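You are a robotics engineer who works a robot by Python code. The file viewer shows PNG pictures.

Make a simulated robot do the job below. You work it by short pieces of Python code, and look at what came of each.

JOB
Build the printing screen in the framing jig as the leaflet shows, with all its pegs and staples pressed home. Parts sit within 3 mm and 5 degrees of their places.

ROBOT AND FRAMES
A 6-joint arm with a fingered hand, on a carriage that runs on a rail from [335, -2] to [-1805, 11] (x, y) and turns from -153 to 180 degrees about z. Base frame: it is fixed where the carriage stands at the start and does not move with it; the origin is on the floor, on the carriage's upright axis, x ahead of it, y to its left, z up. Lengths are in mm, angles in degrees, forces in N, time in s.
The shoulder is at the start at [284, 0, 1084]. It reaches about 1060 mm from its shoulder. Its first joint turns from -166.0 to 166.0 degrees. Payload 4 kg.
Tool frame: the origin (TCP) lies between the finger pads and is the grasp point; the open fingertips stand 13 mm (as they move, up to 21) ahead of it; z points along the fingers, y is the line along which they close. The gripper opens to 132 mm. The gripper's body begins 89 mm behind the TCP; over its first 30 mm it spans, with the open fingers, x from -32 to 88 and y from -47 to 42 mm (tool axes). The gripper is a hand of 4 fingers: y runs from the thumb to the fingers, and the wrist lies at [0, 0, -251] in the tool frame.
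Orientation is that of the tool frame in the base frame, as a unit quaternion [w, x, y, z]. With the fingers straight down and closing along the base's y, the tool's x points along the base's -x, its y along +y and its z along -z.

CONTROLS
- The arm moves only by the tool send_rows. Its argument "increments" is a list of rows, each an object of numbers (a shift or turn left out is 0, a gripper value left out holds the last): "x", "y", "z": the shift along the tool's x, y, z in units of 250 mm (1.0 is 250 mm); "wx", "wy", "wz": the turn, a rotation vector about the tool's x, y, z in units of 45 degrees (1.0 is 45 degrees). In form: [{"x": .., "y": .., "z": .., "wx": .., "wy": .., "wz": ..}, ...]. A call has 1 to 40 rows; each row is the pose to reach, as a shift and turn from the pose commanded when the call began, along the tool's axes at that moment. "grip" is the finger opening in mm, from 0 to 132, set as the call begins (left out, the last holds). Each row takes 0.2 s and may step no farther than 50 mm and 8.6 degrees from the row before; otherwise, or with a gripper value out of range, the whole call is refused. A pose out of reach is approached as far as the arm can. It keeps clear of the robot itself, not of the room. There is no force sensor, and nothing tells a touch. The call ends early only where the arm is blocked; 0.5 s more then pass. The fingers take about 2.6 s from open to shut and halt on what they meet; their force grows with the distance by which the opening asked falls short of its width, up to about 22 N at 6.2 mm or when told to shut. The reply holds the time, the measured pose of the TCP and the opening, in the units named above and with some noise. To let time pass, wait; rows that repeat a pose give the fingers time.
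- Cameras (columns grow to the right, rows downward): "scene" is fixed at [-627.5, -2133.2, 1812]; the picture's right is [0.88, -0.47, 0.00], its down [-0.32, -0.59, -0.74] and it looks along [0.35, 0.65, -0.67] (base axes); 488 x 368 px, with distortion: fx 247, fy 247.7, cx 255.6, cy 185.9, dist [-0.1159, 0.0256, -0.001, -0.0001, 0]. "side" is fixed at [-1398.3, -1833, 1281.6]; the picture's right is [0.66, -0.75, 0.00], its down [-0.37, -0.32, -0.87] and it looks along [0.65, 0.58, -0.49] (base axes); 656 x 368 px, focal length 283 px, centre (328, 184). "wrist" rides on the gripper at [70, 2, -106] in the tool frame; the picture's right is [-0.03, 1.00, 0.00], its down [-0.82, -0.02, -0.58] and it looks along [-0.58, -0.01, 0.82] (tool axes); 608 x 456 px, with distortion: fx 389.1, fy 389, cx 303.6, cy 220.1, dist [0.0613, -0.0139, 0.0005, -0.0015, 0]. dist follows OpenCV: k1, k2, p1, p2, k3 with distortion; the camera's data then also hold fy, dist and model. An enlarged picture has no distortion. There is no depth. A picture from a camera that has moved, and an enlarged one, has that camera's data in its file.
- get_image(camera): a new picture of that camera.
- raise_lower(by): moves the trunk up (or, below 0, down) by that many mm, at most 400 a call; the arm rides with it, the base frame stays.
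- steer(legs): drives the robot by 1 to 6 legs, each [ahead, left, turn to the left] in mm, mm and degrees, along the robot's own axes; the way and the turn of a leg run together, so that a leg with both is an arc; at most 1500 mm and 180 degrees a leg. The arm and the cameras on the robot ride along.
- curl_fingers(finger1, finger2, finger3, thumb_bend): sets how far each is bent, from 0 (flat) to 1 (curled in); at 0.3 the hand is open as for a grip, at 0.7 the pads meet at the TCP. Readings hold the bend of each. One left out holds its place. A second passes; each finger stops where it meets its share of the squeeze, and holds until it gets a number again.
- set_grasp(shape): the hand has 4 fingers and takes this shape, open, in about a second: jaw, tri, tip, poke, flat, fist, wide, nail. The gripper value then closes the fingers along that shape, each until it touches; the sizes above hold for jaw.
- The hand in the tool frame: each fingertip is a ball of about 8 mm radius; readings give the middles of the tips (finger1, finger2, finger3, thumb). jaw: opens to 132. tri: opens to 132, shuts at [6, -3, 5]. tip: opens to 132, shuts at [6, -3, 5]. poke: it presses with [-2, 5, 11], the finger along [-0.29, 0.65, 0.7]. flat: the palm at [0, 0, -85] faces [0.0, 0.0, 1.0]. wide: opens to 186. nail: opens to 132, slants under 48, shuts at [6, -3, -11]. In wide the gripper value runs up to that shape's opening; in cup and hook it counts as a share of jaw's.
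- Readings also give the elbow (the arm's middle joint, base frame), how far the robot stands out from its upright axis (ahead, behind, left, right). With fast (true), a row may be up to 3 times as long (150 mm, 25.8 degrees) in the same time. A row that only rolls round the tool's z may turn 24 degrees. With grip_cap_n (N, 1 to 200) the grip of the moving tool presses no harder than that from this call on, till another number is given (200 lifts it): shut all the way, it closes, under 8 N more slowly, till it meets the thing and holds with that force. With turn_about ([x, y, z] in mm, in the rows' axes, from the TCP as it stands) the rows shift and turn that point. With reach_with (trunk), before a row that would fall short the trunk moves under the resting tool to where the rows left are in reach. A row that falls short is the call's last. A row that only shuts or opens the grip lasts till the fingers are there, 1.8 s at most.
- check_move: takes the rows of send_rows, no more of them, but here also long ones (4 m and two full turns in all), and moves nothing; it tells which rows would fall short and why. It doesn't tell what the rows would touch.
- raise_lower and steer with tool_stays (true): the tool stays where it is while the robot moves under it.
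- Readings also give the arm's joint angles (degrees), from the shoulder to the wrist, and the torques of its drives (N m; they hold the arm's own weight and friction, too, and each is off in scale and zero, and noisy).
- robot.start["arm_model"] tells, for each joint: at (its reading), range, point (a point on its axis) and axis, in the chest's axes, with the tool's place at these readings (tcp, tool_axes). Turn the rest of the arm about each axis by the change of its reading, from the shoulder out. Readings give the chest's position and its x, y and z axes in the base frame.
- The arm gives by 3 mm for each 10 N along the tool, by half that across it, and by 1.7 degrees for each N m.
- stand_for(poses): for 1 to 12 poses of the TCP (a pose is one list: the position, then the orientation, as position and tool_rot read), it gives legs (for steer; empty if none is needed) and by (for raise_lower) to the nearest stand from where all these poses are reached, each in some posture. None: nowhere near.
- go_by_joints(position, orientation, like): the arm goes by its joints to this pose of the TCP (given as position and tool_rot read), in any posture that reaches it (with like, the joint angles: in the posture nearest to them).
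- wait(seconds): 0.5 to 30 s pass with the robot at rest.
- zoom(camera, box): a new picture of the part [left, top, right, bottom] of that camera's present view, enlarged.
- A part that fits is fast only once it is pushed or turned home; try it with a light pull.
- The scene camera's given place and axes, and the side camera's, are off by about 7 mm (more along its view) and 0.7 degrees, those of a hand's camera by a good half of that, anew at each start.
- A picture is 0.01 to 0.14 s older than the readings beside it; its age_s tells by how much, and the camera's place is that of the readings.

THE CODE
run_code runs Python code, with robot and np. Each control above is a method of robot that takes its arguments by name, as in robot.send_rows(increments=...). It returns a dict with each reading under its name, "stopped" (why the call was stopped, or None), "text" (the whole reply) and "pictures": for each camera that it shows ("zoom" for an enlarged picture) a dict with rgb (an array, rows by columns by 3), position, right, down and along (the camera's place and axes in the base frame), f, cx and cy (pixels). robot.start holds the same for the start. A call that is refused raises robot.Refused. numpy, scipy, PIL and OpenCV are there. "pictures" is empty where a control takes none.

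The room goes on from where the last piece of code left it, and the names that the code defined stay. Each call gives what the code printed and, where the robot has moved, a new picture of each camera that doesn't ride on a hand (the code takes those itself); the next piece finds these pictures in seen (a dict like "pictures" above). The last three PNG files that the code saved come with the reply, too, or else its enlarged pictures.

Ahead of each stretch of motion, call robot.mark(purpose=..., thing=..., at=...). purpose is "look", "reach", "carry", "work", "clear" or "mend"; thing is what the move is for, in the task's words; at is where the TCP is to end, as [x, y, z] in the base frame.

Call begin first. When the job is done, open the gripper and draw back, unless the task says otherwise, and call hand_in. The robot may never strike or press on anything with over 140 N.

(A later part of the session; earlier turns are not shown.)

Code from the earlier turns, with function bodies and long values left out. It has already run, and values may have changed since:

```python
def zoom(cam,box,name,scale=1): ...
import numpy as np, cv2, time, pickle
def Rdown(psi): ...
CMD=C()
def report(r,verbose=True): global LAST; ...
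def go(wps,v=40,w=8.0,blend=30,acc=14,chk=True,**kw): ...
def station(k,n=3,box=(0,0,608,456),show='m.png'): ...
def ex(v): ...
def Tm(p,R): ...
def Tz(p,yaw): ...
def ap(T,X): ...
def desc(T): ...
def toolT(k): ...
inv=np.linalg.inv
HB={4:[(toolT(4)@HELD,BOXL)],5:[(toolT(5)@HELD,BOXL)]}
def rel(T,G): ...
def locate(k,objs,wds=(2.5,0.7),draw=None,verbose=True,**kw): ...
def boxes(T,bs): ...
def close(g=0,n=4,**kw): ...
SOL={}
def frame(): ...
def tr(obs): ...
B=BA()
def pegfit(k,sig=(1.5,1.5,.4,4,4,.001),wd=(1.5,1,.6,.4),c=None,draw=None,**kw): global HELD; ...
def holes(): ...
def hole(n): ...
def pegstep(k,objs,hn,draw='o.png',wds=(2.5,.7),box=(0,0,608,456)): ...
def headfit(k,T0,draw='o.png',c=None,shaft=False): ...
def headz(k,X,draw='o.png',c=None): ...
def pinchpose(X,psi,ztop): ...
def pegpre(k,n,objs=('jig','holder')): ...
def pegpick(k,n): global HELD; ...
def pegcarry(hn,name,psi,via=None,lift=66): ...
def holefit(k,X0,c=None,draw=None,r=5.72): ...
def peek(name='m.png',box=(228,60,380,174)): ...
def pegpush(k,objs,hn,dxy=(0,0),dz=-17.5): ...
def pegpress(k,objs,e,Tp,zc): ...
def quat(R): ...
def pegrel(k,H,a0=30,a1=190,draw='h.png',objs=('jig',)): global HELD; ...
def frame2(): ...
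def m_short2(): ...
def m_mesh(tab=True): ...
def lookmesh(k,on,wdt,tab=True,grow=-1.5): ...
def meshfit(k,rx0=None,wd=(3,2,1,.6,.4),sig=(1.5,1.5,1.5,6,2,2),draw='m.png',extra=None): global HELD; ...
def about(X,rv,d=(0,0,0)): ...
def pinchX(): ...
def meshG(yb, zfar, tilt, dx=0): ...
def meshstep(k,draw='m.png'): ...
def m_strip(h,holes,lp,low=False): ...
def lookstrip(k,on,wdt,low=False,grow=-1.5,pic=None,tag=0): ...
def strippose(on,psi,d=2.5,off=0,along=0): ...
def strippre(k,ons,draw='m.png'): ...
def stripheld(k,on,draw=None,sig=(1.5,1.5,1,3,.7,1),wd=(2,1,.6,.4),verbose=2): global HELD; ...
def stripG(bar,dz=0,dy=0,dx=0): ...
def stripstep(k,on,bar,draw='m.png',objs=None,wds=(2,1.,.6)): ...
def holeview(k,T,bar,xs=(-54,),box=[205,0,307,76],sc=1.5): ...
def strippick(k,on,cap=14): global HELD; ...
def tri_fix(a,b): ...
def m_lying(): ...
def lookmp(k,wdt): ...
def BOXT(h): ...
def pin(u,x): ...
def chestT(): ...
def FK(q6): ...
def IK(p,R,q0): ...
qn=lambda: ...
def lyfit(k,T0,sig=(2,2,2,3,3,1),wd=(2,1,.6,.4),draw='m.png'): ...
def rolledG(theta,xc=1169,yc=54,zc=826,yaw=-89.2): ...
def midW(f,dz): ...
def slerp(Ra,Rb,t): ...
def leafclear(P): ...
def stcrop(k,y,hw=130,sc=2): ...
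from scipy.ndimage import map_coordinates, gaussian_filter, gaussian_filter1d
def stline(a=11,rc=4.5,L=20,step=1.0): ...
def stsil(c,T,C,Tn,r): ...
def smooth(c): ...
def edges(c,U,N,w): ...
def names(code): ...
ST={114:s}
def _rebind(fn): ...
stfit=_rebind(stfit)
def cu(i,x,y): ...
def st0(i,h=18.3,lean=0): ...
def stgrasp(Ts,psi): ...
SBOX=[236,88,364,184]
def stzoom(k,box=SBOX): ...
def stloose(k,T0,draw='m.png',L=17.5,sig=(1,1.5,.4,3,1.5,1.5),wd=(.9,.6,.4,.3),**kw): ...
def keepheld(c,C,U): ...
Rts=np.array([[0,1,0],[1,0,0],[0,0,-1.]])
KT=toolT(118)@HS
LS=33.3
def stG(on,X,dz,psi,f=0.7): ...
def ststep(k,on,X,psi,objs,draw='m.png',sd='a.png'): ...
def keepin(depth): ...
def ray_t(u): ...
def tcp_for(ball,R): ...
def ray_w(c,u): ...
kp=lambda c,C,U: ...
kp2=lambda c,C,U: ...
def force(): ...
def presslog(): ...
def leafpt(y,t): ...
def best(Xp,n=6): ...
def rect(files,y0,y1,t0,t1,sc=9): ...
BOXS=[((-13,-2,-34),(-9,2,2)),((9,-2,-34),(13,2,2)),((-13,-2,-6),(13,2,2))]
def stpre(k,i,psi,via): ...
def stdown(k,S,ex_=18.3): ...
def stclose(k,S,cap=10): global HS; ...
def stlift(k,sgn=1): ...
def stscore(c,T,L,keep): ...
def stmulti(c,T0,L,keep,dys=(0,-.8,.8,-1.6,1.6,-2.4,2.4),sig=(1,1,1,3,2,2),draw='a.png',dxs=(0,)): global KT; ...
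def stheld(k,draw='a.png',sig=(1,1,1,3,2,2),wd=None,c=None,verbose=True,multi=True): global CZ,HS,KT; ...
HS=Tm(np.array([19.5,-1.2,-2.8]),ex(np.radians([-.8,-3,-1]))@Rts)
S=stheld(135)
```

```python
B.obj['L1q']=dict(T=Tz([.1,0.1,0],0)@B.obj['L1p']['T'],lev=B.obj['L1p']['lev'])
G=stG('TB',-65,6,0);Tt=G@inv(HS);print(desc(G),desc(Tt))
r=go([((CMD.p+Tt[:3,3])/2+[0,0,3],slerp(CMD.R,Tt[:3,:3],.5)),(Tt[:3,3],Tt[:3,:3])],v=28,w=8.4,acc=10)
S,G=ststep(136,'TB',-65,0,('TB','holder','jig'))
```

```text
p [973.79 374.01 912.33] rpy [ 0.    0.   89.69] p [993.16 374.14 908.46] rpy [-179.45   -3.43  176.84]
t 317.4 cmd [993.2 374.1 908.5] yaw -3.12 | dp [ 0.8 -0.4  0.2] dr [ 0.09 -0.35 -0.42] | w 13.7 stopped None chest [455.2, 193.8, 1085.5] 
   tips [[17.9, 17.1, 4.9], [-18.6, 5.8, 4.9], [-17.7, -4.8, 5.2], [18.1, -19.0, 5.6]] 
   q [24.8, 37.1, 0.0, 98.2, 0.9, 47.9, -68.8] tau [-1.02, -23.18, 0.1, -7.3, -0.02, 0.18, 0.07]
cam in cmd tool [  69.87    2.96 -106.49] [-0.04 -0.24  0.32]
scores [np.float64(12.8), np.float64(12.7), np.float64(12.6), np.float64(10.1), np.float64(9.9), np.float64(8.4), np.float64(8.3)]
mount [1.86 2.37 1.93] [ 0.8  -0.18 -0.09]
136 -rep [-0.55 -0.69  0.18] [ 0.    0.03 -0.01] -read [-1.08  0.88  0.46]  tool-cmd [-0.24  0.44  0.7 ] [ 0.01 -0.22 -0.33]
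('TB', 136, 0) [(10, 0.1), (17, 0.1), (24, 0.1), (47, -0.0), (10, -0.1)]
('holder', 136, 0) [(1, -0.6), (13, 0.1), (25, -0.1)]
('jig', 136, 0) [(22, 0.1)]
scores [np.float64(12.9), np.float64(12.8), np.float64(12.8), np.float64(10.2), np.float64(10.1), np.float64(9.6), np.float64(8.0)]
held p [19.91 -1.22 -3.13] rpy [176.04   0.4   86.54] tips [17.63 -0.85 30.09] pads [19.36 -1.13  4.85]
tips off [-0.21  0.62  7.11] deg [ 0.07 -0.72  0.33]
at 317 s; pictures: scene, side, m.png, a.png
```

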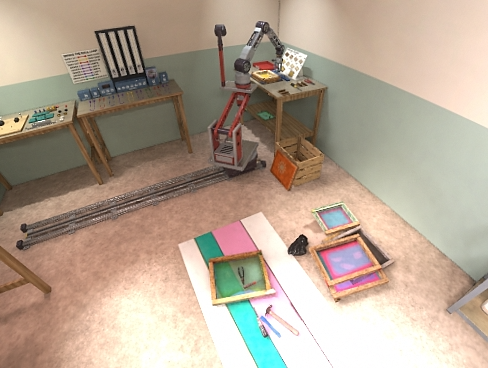

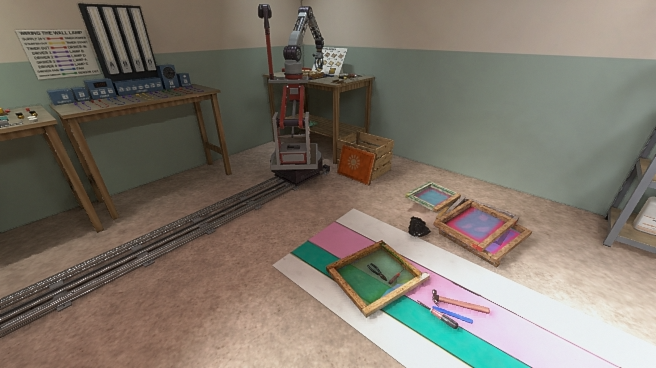

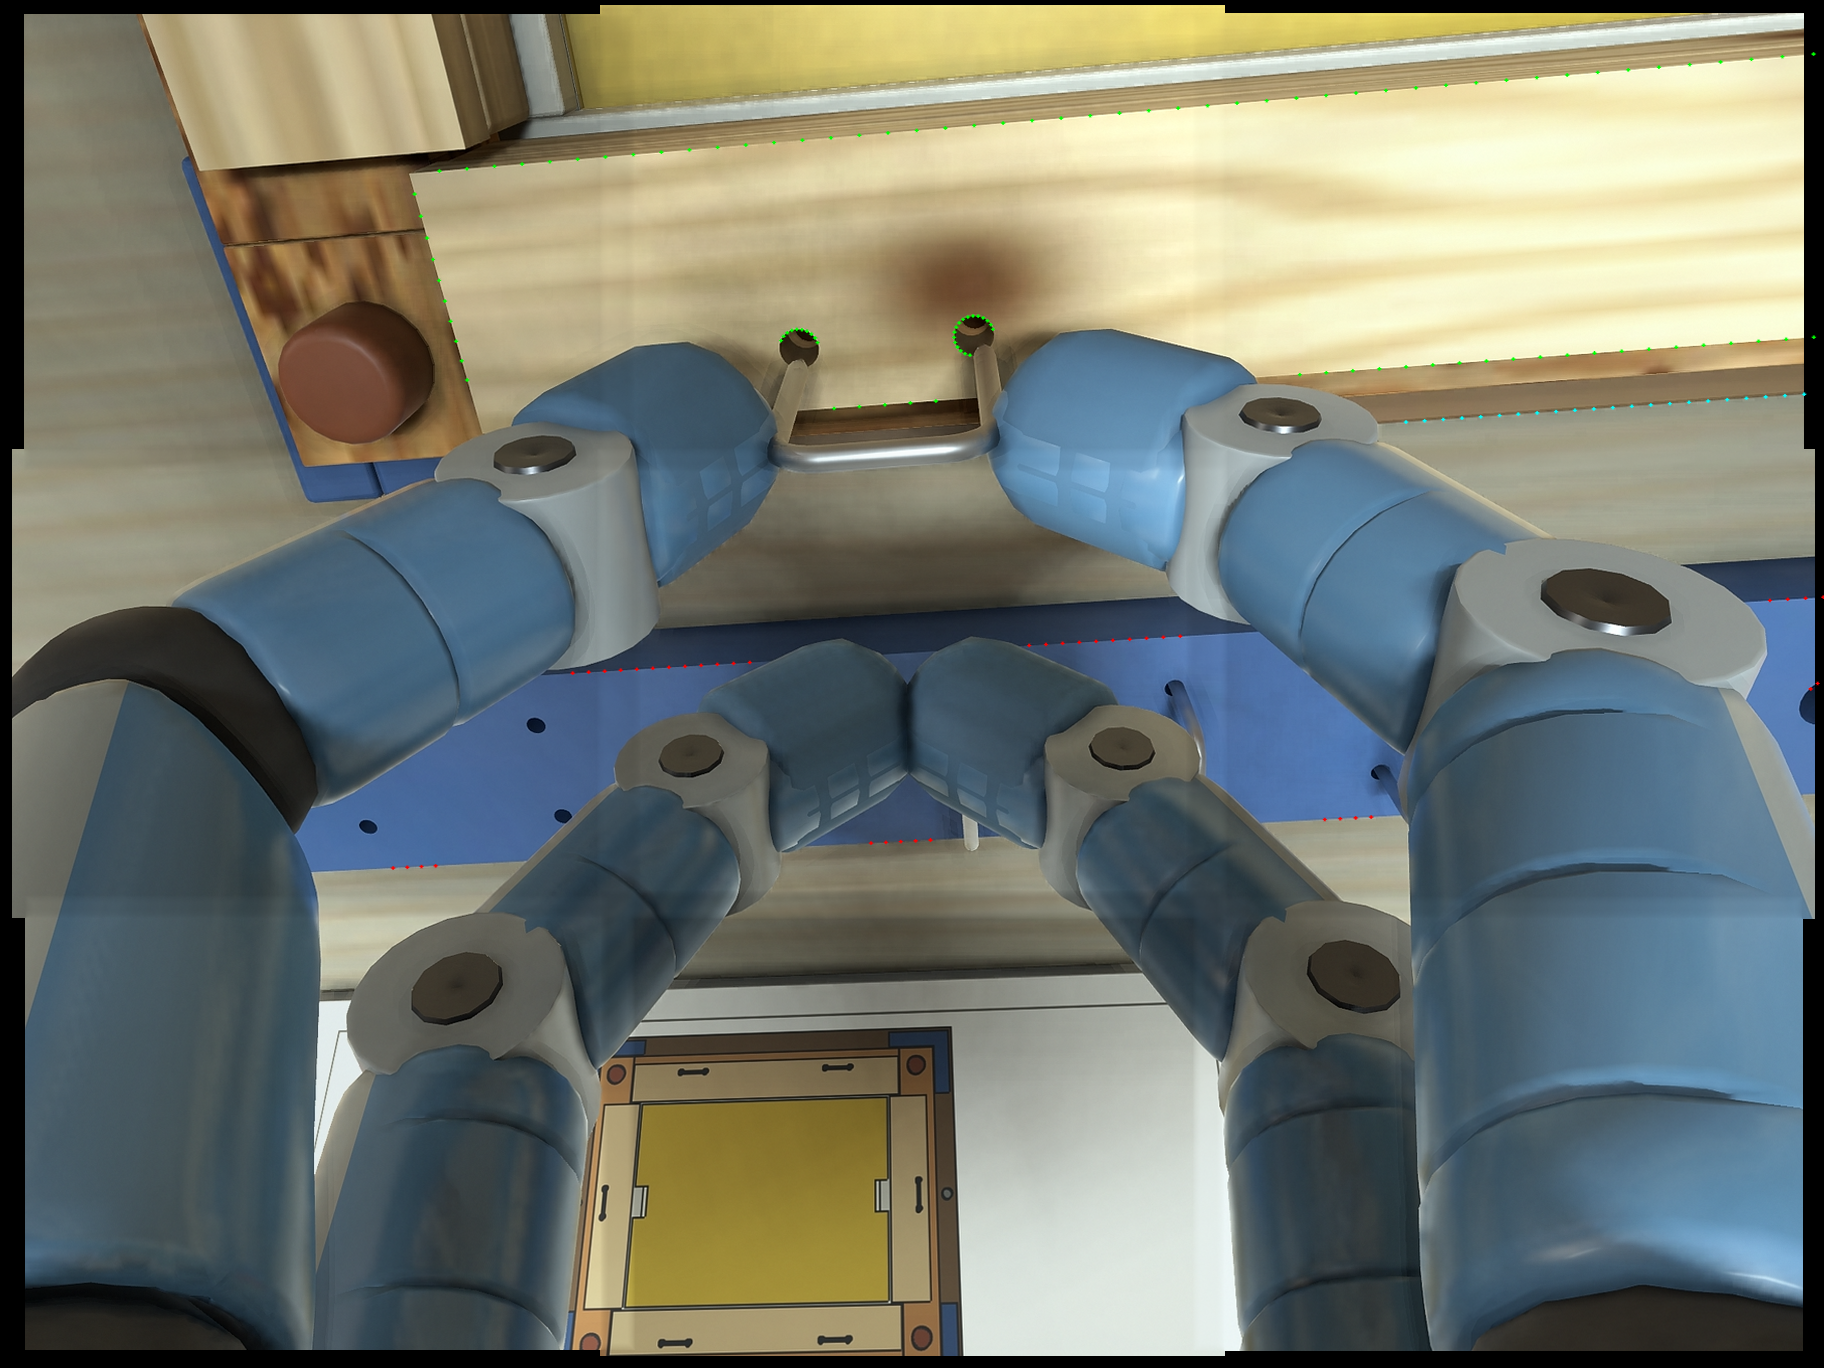

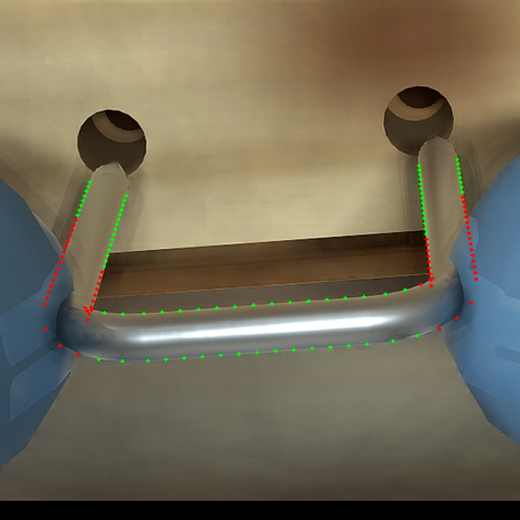

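```python
r=go([(CMD.p+[0.1,-0.5,-3],CMD.R),(CMD.p+[0.1,-0.5,-11.3],CMD.R)],v=5,w=3,acc=4,blend=1)
S,G=ststep(137,'TB',-65,0,('TB','holder','jig'),draw=None)
```

```text
t 318.4 cmd [993.3 373.6 897.2] yaw -3.12 | dp [-0.7  0.9 -0.1] dr [-0.02 -0.12 -0.3 ] | w 13.8 stopped None chest [455.2, 193.7, 1085.5] 
   tips [[17.9, 17.1, 4.9], [-18.6, 5.8, 4.9], [-17.7, -4.8, 5.2], [18.1, -19.0, 5.6]] 
   q [24.8, 38.0, 0.0, 98.4, 0.9, 46.7, -68.9] tau [-0.78, -24.09, 0.07, -6.59, -0.02, 0.22, 0.12]
cam in cmd tool [  70.06    2.34 -106.97] [ 0.07 -0.25  0.26]
scores [np.float64(14.0), np.float64(13.4), np.float64(12.3), np.float64(12.0), np.float64(11.1), np.float64(9.1), np.float64(8.7)]
mount [1.86 2.37 1.93] [ 0.8  -0.18 -0.09]
137 -rep [-0.23  0.49 -0.38] [ 0.05  0.02 -0.04] -read [0.57 0.09 0.72]  tool-cmd [-0.09  0.95  0.66] [-0.05 -0.23 -0.29]
('TB', 137, 0) [(3, 0.1), (11, 0.0), (16, 0.2), (45, -0.0), (10, 0.0)]
('holder', 137, 0) [(11, 0.0), (20, -0.2)]
('jig', 137, 0) [(18, 0.2)]
scores [np.float64(14.0), np.float64(13.4), np.float64(12.5), np.float64(12.3), np.float64(11.3), np.float64(9.3), np.float64(8.7)]
held p [20.   -1.08 -3.35] rpy [175.74   0.1   86.53] tips [17.53 -0.87 29.86] pads [19.41 -1.03  4.63]
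tips off [ 0.16  0.56 -4.01] deg [-0.29 -1.03  0.4 ]
at 318 s; pictures: scene, side, a.png
```

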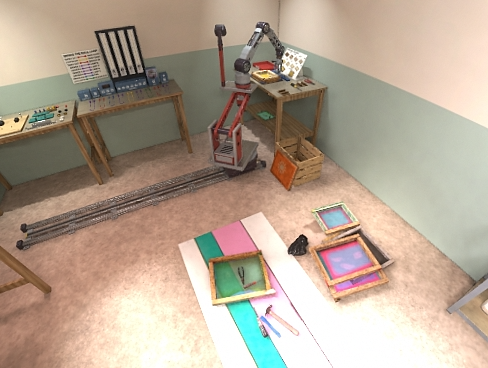

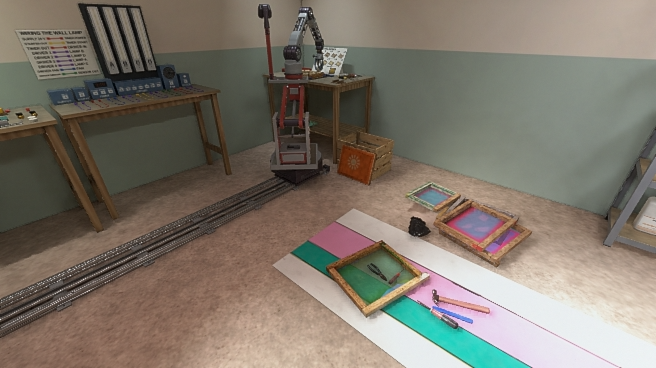

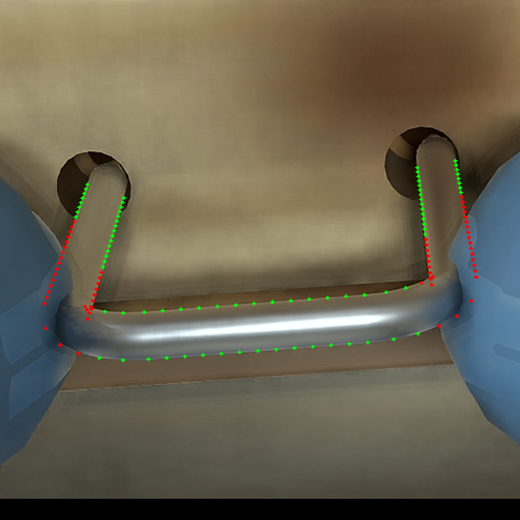

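```python
r=go([(CMD.p+[0,-0.6,-1.2],CMD.R),(CMD.p+[0,-0.6,-4.2],CMD.R)],v=2,w=3,acc=3,blend=.5)
S,G=ststep(138,'TB',-65,0,('TB','holder','jig'),draw=None)
```

```text
t 319.5 cmd [993.3 373.  893. ] yaw -3.12 | dp [-0.7  0.8  1.2] dr [-0.02 -0.12 -0.3 ] | w 14.8 stopped None chest [455.2, 193.7, 1085.5] 
   tips [[17.3, 18.8, 5.4], [-18.6, 5.8, 4.9], [-17.7, -4.8, 5.2], [17.7, -17.9, 4.0]] 
   q [24.9, 38.3, 0.0, 98.6, 1.0, 46.3, -69.0] tau [-0.74, -22.13, 0.08, -6.38, -0.01, 0.14, 0.06]
cam in cmd tool [  70.      1.25 -106.87] [-0.04 -0.15  0.18]
scores [np.float64(13.1), np.float64(12.7), np.float64(10.9), np.float64(10.0), np.float64(9.7), np.float64(9.2), np.float64(7.6)]
mount [1.87 2.37 1.93] [ 0.8  -0.18 -0.09]
138 -rep [-0.61  0.82  0.59] [ 0.04 -0.   -0.07] -read [ 0.05 -0.33  0.2 ]  tool-cmd [-0.61  0.43  1.44] [ 0.06 -0.16 -0.26]
('TB', 138, 0) [(8, -0.0), (14, 0.1), (44, -0.0), (9, -0.0)]
('holder', 138, 0) [(13, 0.1), (18, -0.1)]
('jig', 138, 0) [(23, 0.1)]
scores [np.float64(12.6), np.float64(11.8), np.float64(11.6), np.float64(11.4), np.float64(11.2), np.float64(10.3), np.float64(10.1)]
held p [20.22 -0.24 -4.46] rpy [174.57  -0.28  87.01] tips [17.07 -0.24 28.69] pads [19.47 -0.24  3.5 ]
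tips off [ 0.14  0.1  -6.24] deg [-0.6  -2.13 -0.03]
at 319 s; pictures: scene, side, a.png
```

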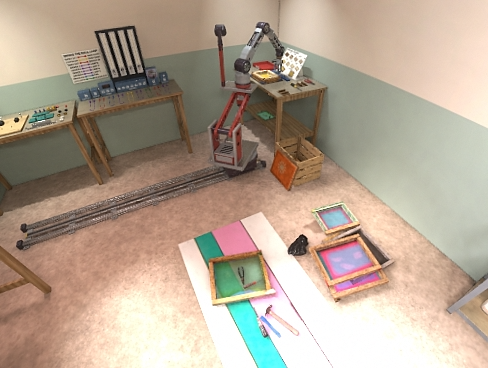

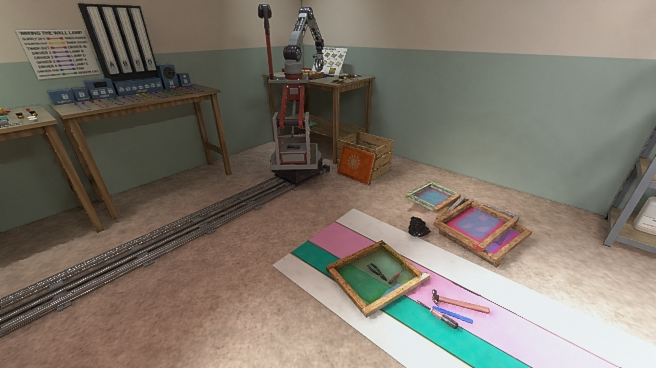

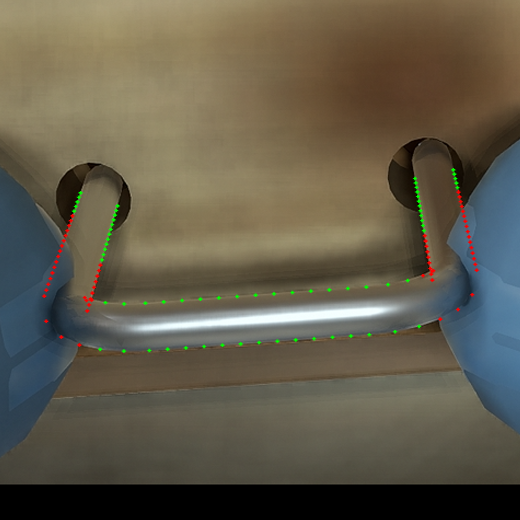

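```python
r=go([(CMD.p+[0.8,0.1,0.3],CMD.R)],v=2,w=3,acc=3)
r=close(30,n=1)
def stfree(k,on,X,psi,objs,S,dys=(0,-1,1,-2,2,-3,3,-4,4,-5,5,-6,6)):
    s=station(k,show=None);B.add_station(k,s);HB[k]=boxes(S,[((-13,-7,-34),(-9,7,2)),((9,-7,-34),(13,7,2)),((-13,-7,-6),(13,7,2))])
    locate(k,objs,wds=(2,1,.5),draw=None,verbose=False)
    c=stzoom(k,[236,80,364,176]);O=Tz([0,0,-LS],0);G=stG(on,X,0,psi);L=float(np.clip(S[2,3]-873.6,8,29));res=[]
    for dy in dys:
        T0=Tz((S@O)[:3,3],np.degrees(np.arctan2(G[1,0],G[0,0])))@Tm(np.zeros(3),ex([-dy/LS,0,0]))@inv(O)
        T,sh=stfit([(c,None)],T0,L=L,sig=(1,1,1,2,2,2),wd=(.7,.5,.3),verbose=False);res.append((stscore(c,T,L,None),T))
    res.sort(key=lambda a:-a[0]);S,sh=stfit([(c,None)],res[0][1],L=L,sig=(1,1,1,2,2,2),wd=(.4,.3),draw='a.png',verbose=False)
    print('scores',[float(round(a[0],1)) for a in res][:6],'crown',S[:3,3].round(2),'tips',rel(S@O,G@O));return S,G
S,G=stfree(139,'TB',-65,0,('TB','holder','jig'),S)
```

```text
t 320.2 cmd [994.1 373.1 893.3] yaw -3.12 | dp [-2.2 -0.1 -1.2] dr [-0.02 -0.12 -0.3 ] | w 9.5 stopped None chest [455.2, 193.8, 1085.4] 
   tips [[17.9, 5.1, 0.7], [-18.6, 5.8, 4.9], [-17.7, -4.8, 5.2], [17.6, -9.9, 1.3]] 
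   q [24.9, 38.5, 0.0, 98.5, 0.9, 46.2, -69.0] tau [-0.99, -24.64, 0.06, -6.76, -0.08, 0.09, 0.1]
t 321.0 cmd [994.1 373.1 893.3] yaw -3.12 | dp [-2.1 -0.  -1. ] dr [-0.02 -0.12 -0.3 ] | w 30.3 stopped None chest [455.2, 193.8, 1085.4] 
   tips [[18.6, 23.4, 5.5], [-17.6, 23.6, 5.0], [-17.4, -23.6, 5.1], [17.4, -22.7, 6.0]] 
   q [24.9, 38.4, 0.0, 98.6, 0.9, 46.2, -69.0] tau [-0.94, -23.77, 0.07, -7.14, 0.01, 0.18, 0.08]
cam in cmd tool [  70.21    1.94 -106.46] [-0.05 -0.27  0.23]
scores [5.4, 5.3, 5.1, 5.1, 4.9, 4.6] crown [970.43 374.34 906.91] tips off [ 1.36 -0.68  0.89] deg [-1.68 -8.08 -1.01]
at 321 s; pictures: scene, side, a.png
```

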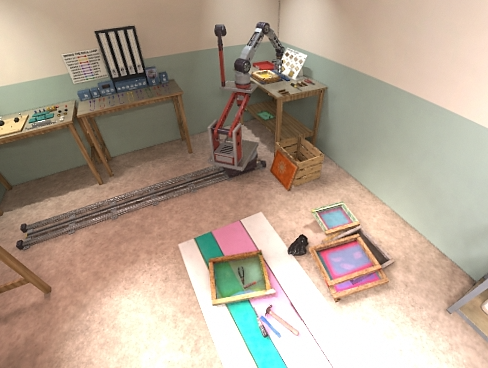

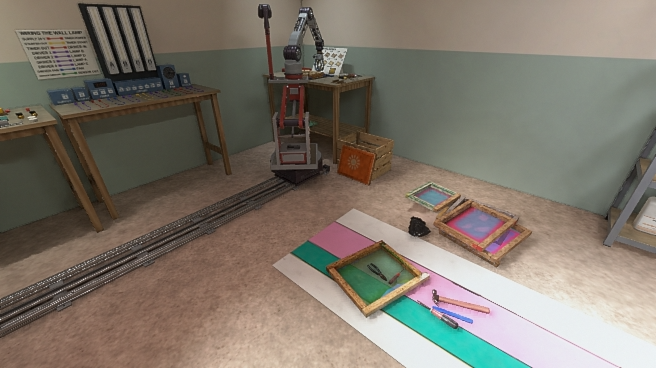

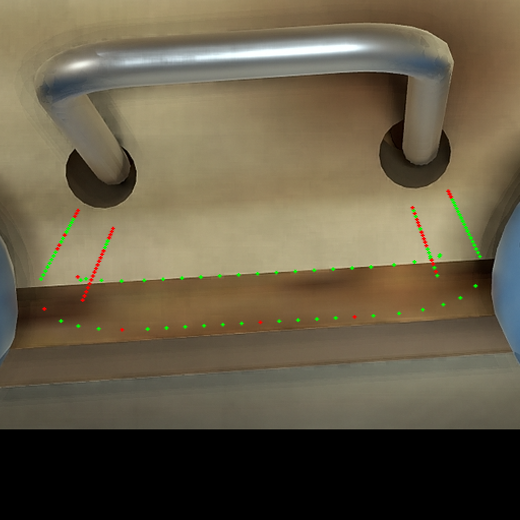

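```python
c=stzoom(139,[236,60,364,156]);O=Tz([0,0,-LS],0);G=stG('TB',-65,0,0);res=[]
for ang in np.arange(14,44,2.):
  for dpt in (3,5,7):
    T0=Tz((G@O)[:3,3]+[1.0,0,-dpt],89.7)@Tm(np.zeros(3),ex([-np.radians(ang),0,0]))@inv(O)
    T,sh=stfit([(c,None)],T0,L=26,sig=(1,1,2,3,2,2),wd=(.9,.5,.3),verbose=False);res.append((stscore(c,T,26,None),T))
res.sort(key=lambda a:-a[0]);S,sh=stfit([(c,None)],res[0][1],L=26,sig=(1,1,2,3,2,2),wd=(.4,.3),draw='a.png')
print([float(round(a[0],1)) for a in res][:6],'tips',rel(S@O,G@O))
locate(139,('TB','holder','jig'),wds=(2,1,.5),draw='m.png')
```

```text
p [960.77 373.68 894.64] rpy [-27.73   0.15  89.25] shape [11.    5.    1.27] n 124 med 0.021 sd [0.02 0.03 0.14 0.12 0.07 0.08]
[12.9, 12.9, 12.9, 12.9, 12.9, 11.4] tips off [ 2.53 -0.6  -7.9 ] deg [ -0.41 -27.72  -0.35]
mount [1.85 2.38 1.93] [ 0.8  -0.18 -0.09]
139 -rep [ 0.8  -0.98 -1.74] [-0.02  0.06  0.04] -read [ 2.76 -0.67 -0.27]  tool-cmd [ 0.7  -0.71 -1.23] [ 0.   -0.21 -0.18]
('TB', 139, 0) [(12, 0.3), (42, 0.6), (9, -0.1)]
('holder', 139, 0) [(33, -0.2), (14, -2.1)]
('jig', 139, 0) [(13, -2.2)]
at 321 s; pictures: a.png, m.png
```

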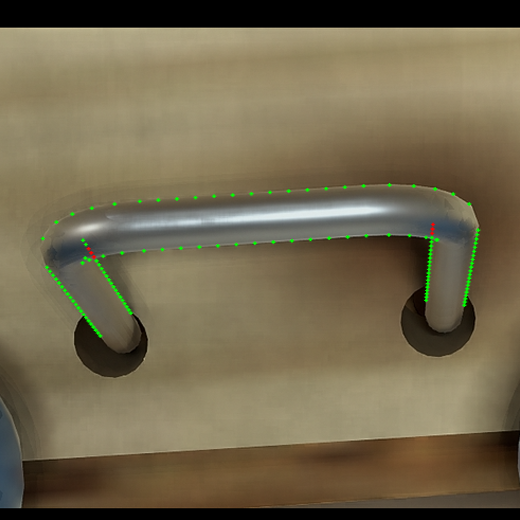

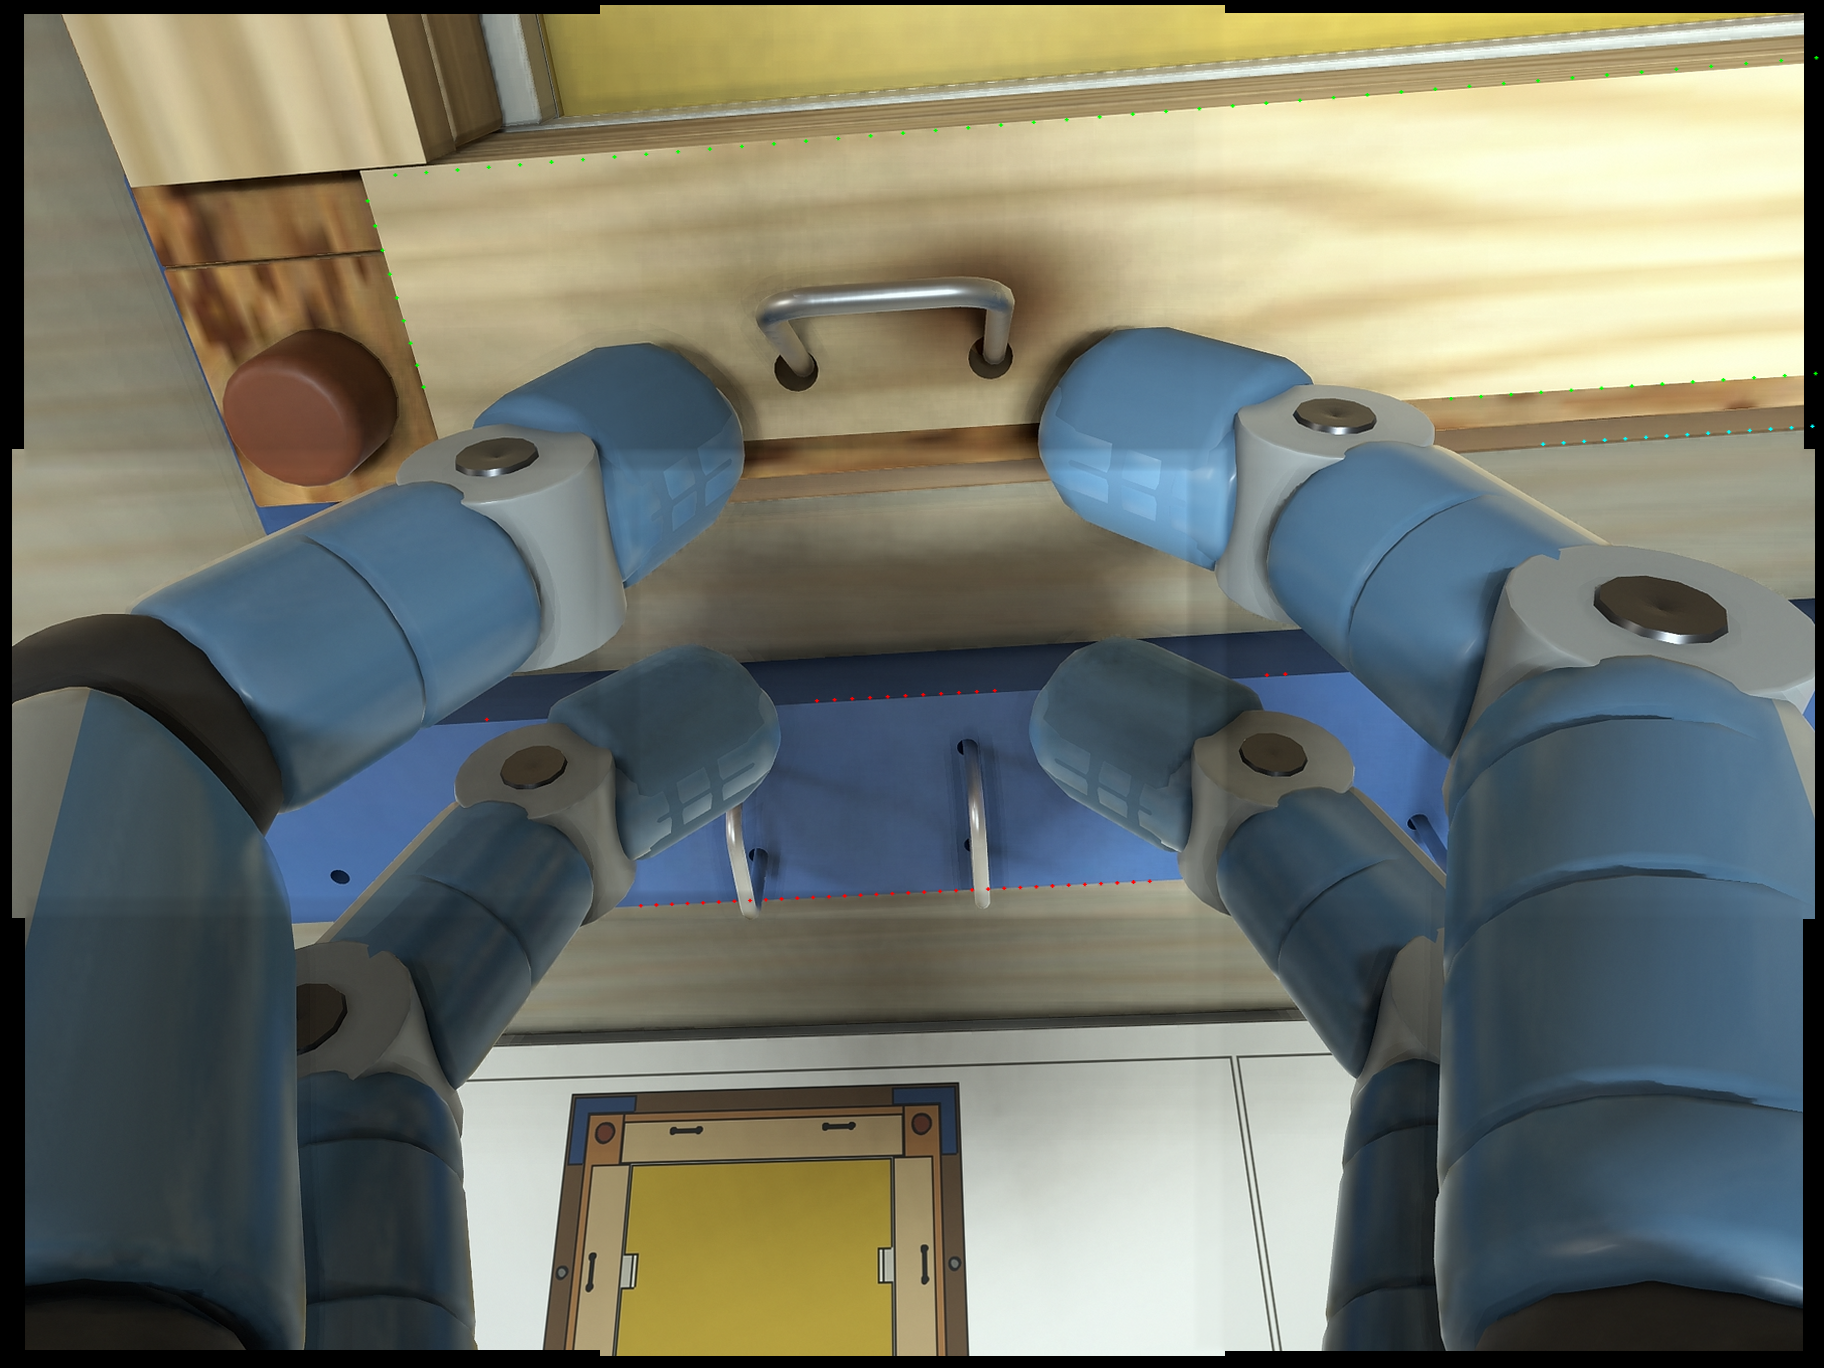

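```python
for key in [e for e in B.eo if e[1]==139]: B.eo.pop(key)
B.cam.pop(139);B.add_station(139,ST[139])
B.obj.pop('L1q',None)
B.obj['TB2']=dict(T=B.obj['TB']['T']@Tz([0,1.2,0],-0.6),lev=('bartop',21.2,0.4));SOL['TB']=(BOXT(119.1),95,138);SOL['TB2']=(BOXT(119.1),139,1e9)
HB[139]=boxes(S,BOXS)
locate(139,('holder','jig','L1p','UA2'),wds=(2.5,1.5),draw=None,verbose=False)
locate(139,('TB2','holder','jig','L1p','UA2'),wds=(2.5,1.5,1,.5),draw='m.png')
print(desc(B.obj['TB2']['T']),desc(B.obj['TB']['T']),desc(B.obj['L1p']['T']))
c=stzoom(139,[236,60,364,156])
S=stmulti(c,Tm(S[:3,3]+[-1,.5,1.7],S[:3,:3]),26,None,sig=(1,1,2,3,2,2),dys=(0,-.8,.8));print(desc(S),'tips',ap(S,[0,0,-LS]),'holes',ap(B.obj['TB2']['T'],[-65,0,0]),ap(B.obj['L1p']['T'],[-65,0,0]))
```

```text
mount [1.87 2.36 1.93] [ 0.8  -0.18 -0.09]
139 -rep [-0.76 -0.46 -0.39] [ 0.   -0.   -0.03] -read [ 1.32 -0.18  1.14]  tool-cmd [-0.74 -0.22  0.18] [ 0.03 -0.27 -0.25]
('holder', 139, 0) [(33, -0.1), (14, 0.1)]
('jig', 139, 0) [(26, 0.6)]
('L1p', 139, 0) [(21, -0.7)]
('UA2', 139, 0) [(5, 0.2), (4, -0.1), (12, 0.0)]
('TB2', 139, 0) [(10, 0.1), (13, 0.1), (20, -0.0), (44, -0.0), (10, -0.0)]
p [973.36 438.46 873.  ] rpy [-0.   -0.   89.16] p [974.39 438.66 872.98] rpy [-0.01  0.   89.66] p [973.79 438.89 863.86] rpy [ 0.   -0.01 89.69]
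scores [np.float64(13.0), np.float64(13.0), np.float64(10.8)]
p [959.28 374.24 896.07] rpy [-27.76   0.12  89.18] tips [974.79 373.95 866.61] holes [972.41 373.47 873.  ] [973.43 373.89 863.85]
at 321 s; pictures: m.png, a.png
```

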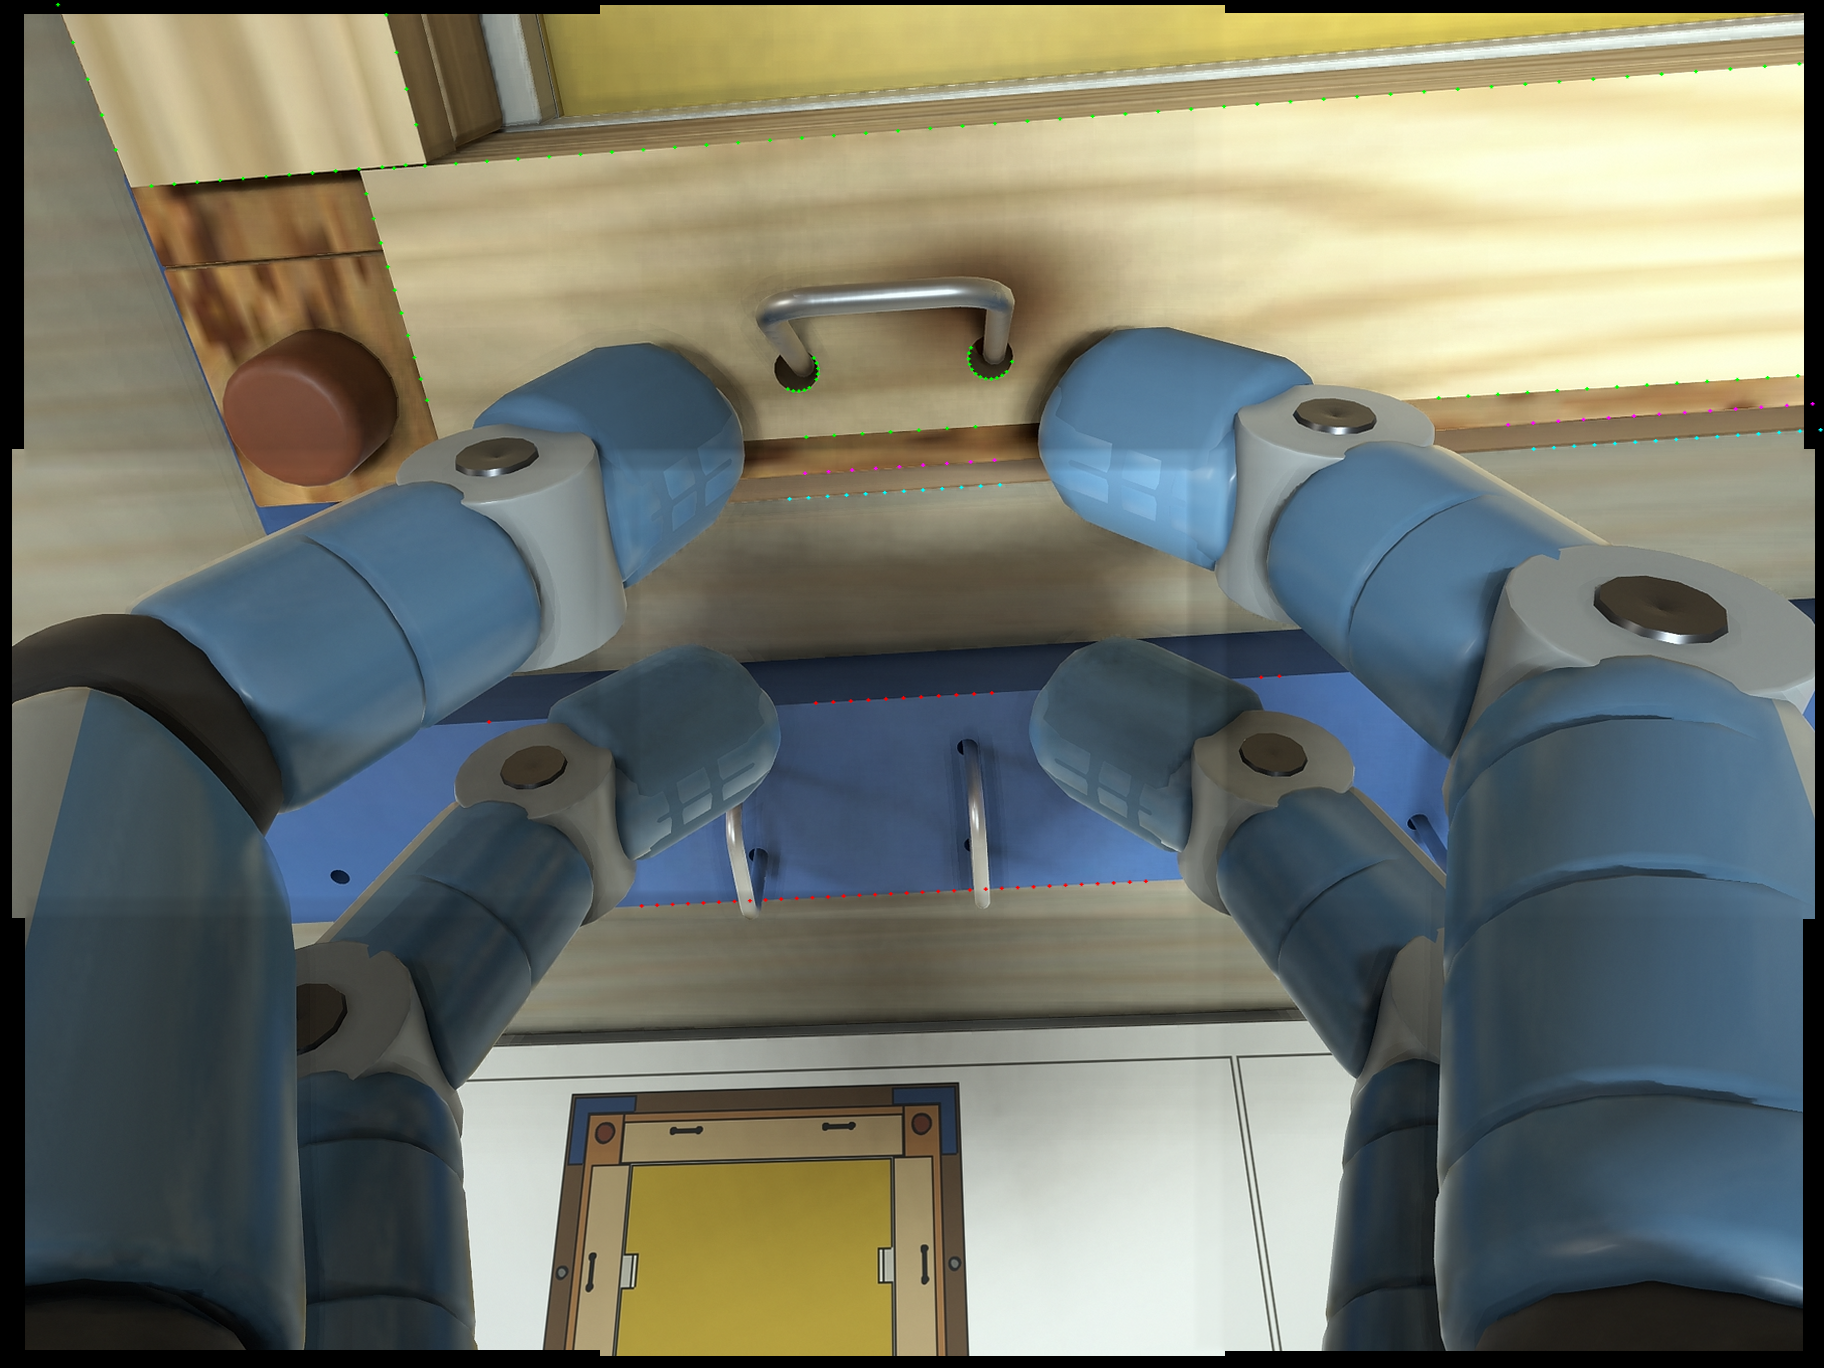

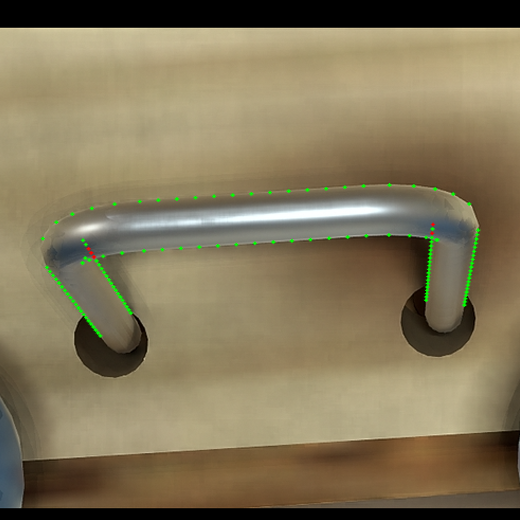

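```python
Rg=Rdown(-0.8);Pv=ap(S,[0,0,-32.0]);print(Pv)
offc=np.array([-0.4,0.2,0.5])
def arcpose(th): 
    th=np.radians(th);return tcp_for(Pv+[-32*np.sin(th)-9.6,0,32*np.cos(th)-0.5],Rg)-offc,Rg
robot.mark(purpose="mend",thing="staple 2",at=[float(x) for x in np.round(arcpose(-2)[0])])
p0=arcpose(27.8)[0]+[-3.5,0,-0.5]
r=go([(p0,Rg)],v=9,w=3,acc=5)
r=close(0,n=1,grip_cap_n=200)
r=go([arcpose(t) for t in (27,22,16,10,4)],v=3.5,w=3,acc=3,blend=1)
s=station(140,show=None);B.add_station(140,s);HB[140]=boxes(Tz(Pv+[-2,0,32],90),[((-13,-4,-34),(-9,4,2)),((9,-4,-34),(13,4,2)),((-13,-4,-6),(13,4,2))])
B.obj['TB3']=dict(T=B.obj['TB2']['T'].copy(),lev=('bartop',21.2,0.4));SOL['TB2']=(BOXT(119.1),139,139);SOL['TB3']=(BOXT(119.1),140,1e9)
locate(140,('TB3','holder','jig','L1p','UA2'),wds=(2.5,1.5,1,.5),draw='m.png');print(desc(B.obj['TB3']['T']))
print(ap(toolT(140),np.array(LAST['fingertips']))[[0,3]])
pz=zoom('wrist',[220,90,380,210],'a.png',scale=2);c2=B.C(140,pz)
```

```text
[974.19 373.96 867.76]
t 322.3 cmd [964.6 373.  899.4] yaw -0.80 | dp [-0.7 -0.   0.5] dr [ 0.11 -0.23 -0.23] | w 30.8 stopped None chest [455.2, 193.8, 1085.5] 
   tips [[18.6, 23.4, 5.5], [-17.6, 23.6, 5.0], [-17.4, -23.6, 5.1], [17.4, -22.7, 6.0]] 
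   q [23.7, 33.6, 0.0, 106.9, 0.1, 39.2, -69.6] tau [-0.99, -21.8, -0.05, -6.5, 0.04, 0.07, 0.03]
t 324.0 cmd [964.6 373.  899.4] yaw -0.80 | dp [-0.6 -0.   0.3] dr [-0.   -0.11 -0.23] | w 0.3 stopped None chest [455.2, 193.8, 1085.4] 
   tips [[17.9, 5.4, 5.6], [-17.5, 6.0, 5.1], [-17.9, -5.4, 5.4], [17.1, -4.4, 5.7]] 
   q [23.7, 33.6, 0.0, 106.9, 0.1, 39.3, -69.6] tau [-1.05, -21.93, 0.25, -6.55, 0.0, 0.07, 0.07]
t 325.5 cmd [980.7 373.  903.5] yaw -0.80 | dp [-1.1  1.   1.8] dr [-0.   -0.11 -0.23] | w 0.3 stopped None chest [455.3, 193.8, 1085.4] 
   tips [[17.9, 5.4, 5.6], [-18.3, 6.0, 4.8], [-18.0, -4.1, 3.2], [18.7, -4.5, 5.0]] 
   q [24.2, 34.6, 0.0, 103.9, 0.1, 41.4, -70.2] tau [-0.61, -23.4, 0.06, -6.73, -0.02, 0.15, 0.08]
cam in cmd tool [  70.67    1.1  -107.02] [-0.3  -0.19  0.21]
mount [1.87 2.36 1.93] [ 0.8  -0.18 -0.09]
140 -rep [-0.53 -0.09 -0.32] [-0.07  0.03  0.05] -read [-0.05 -1.25 -1.12]  tool-cmd [-1.2  -0.26  0.7 ] [ 0.22 -0.17 -0.16]
('TB3', 140, 0) [(16, 0.6), (44, -0.0), (10, -0.0)]
('holder', 140, 0) [(12, -0.2), (9, -0.0), (11, 0.1)]
('jig', 140, 0) []
('L1p', 140, 0) [(16, -0.3)]
('UA2', 140, 0) [(7, 0.4), (7, -0.4), (12, 0.1)]
p [974.41 438.27 872.93] rpy [ 0.    0.   88.63]
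[[961.75 378.47 898.55]
 [960.79 368.58 899.1 ]]
at 326 s; pictures: scene, side, m.png, a.png
```

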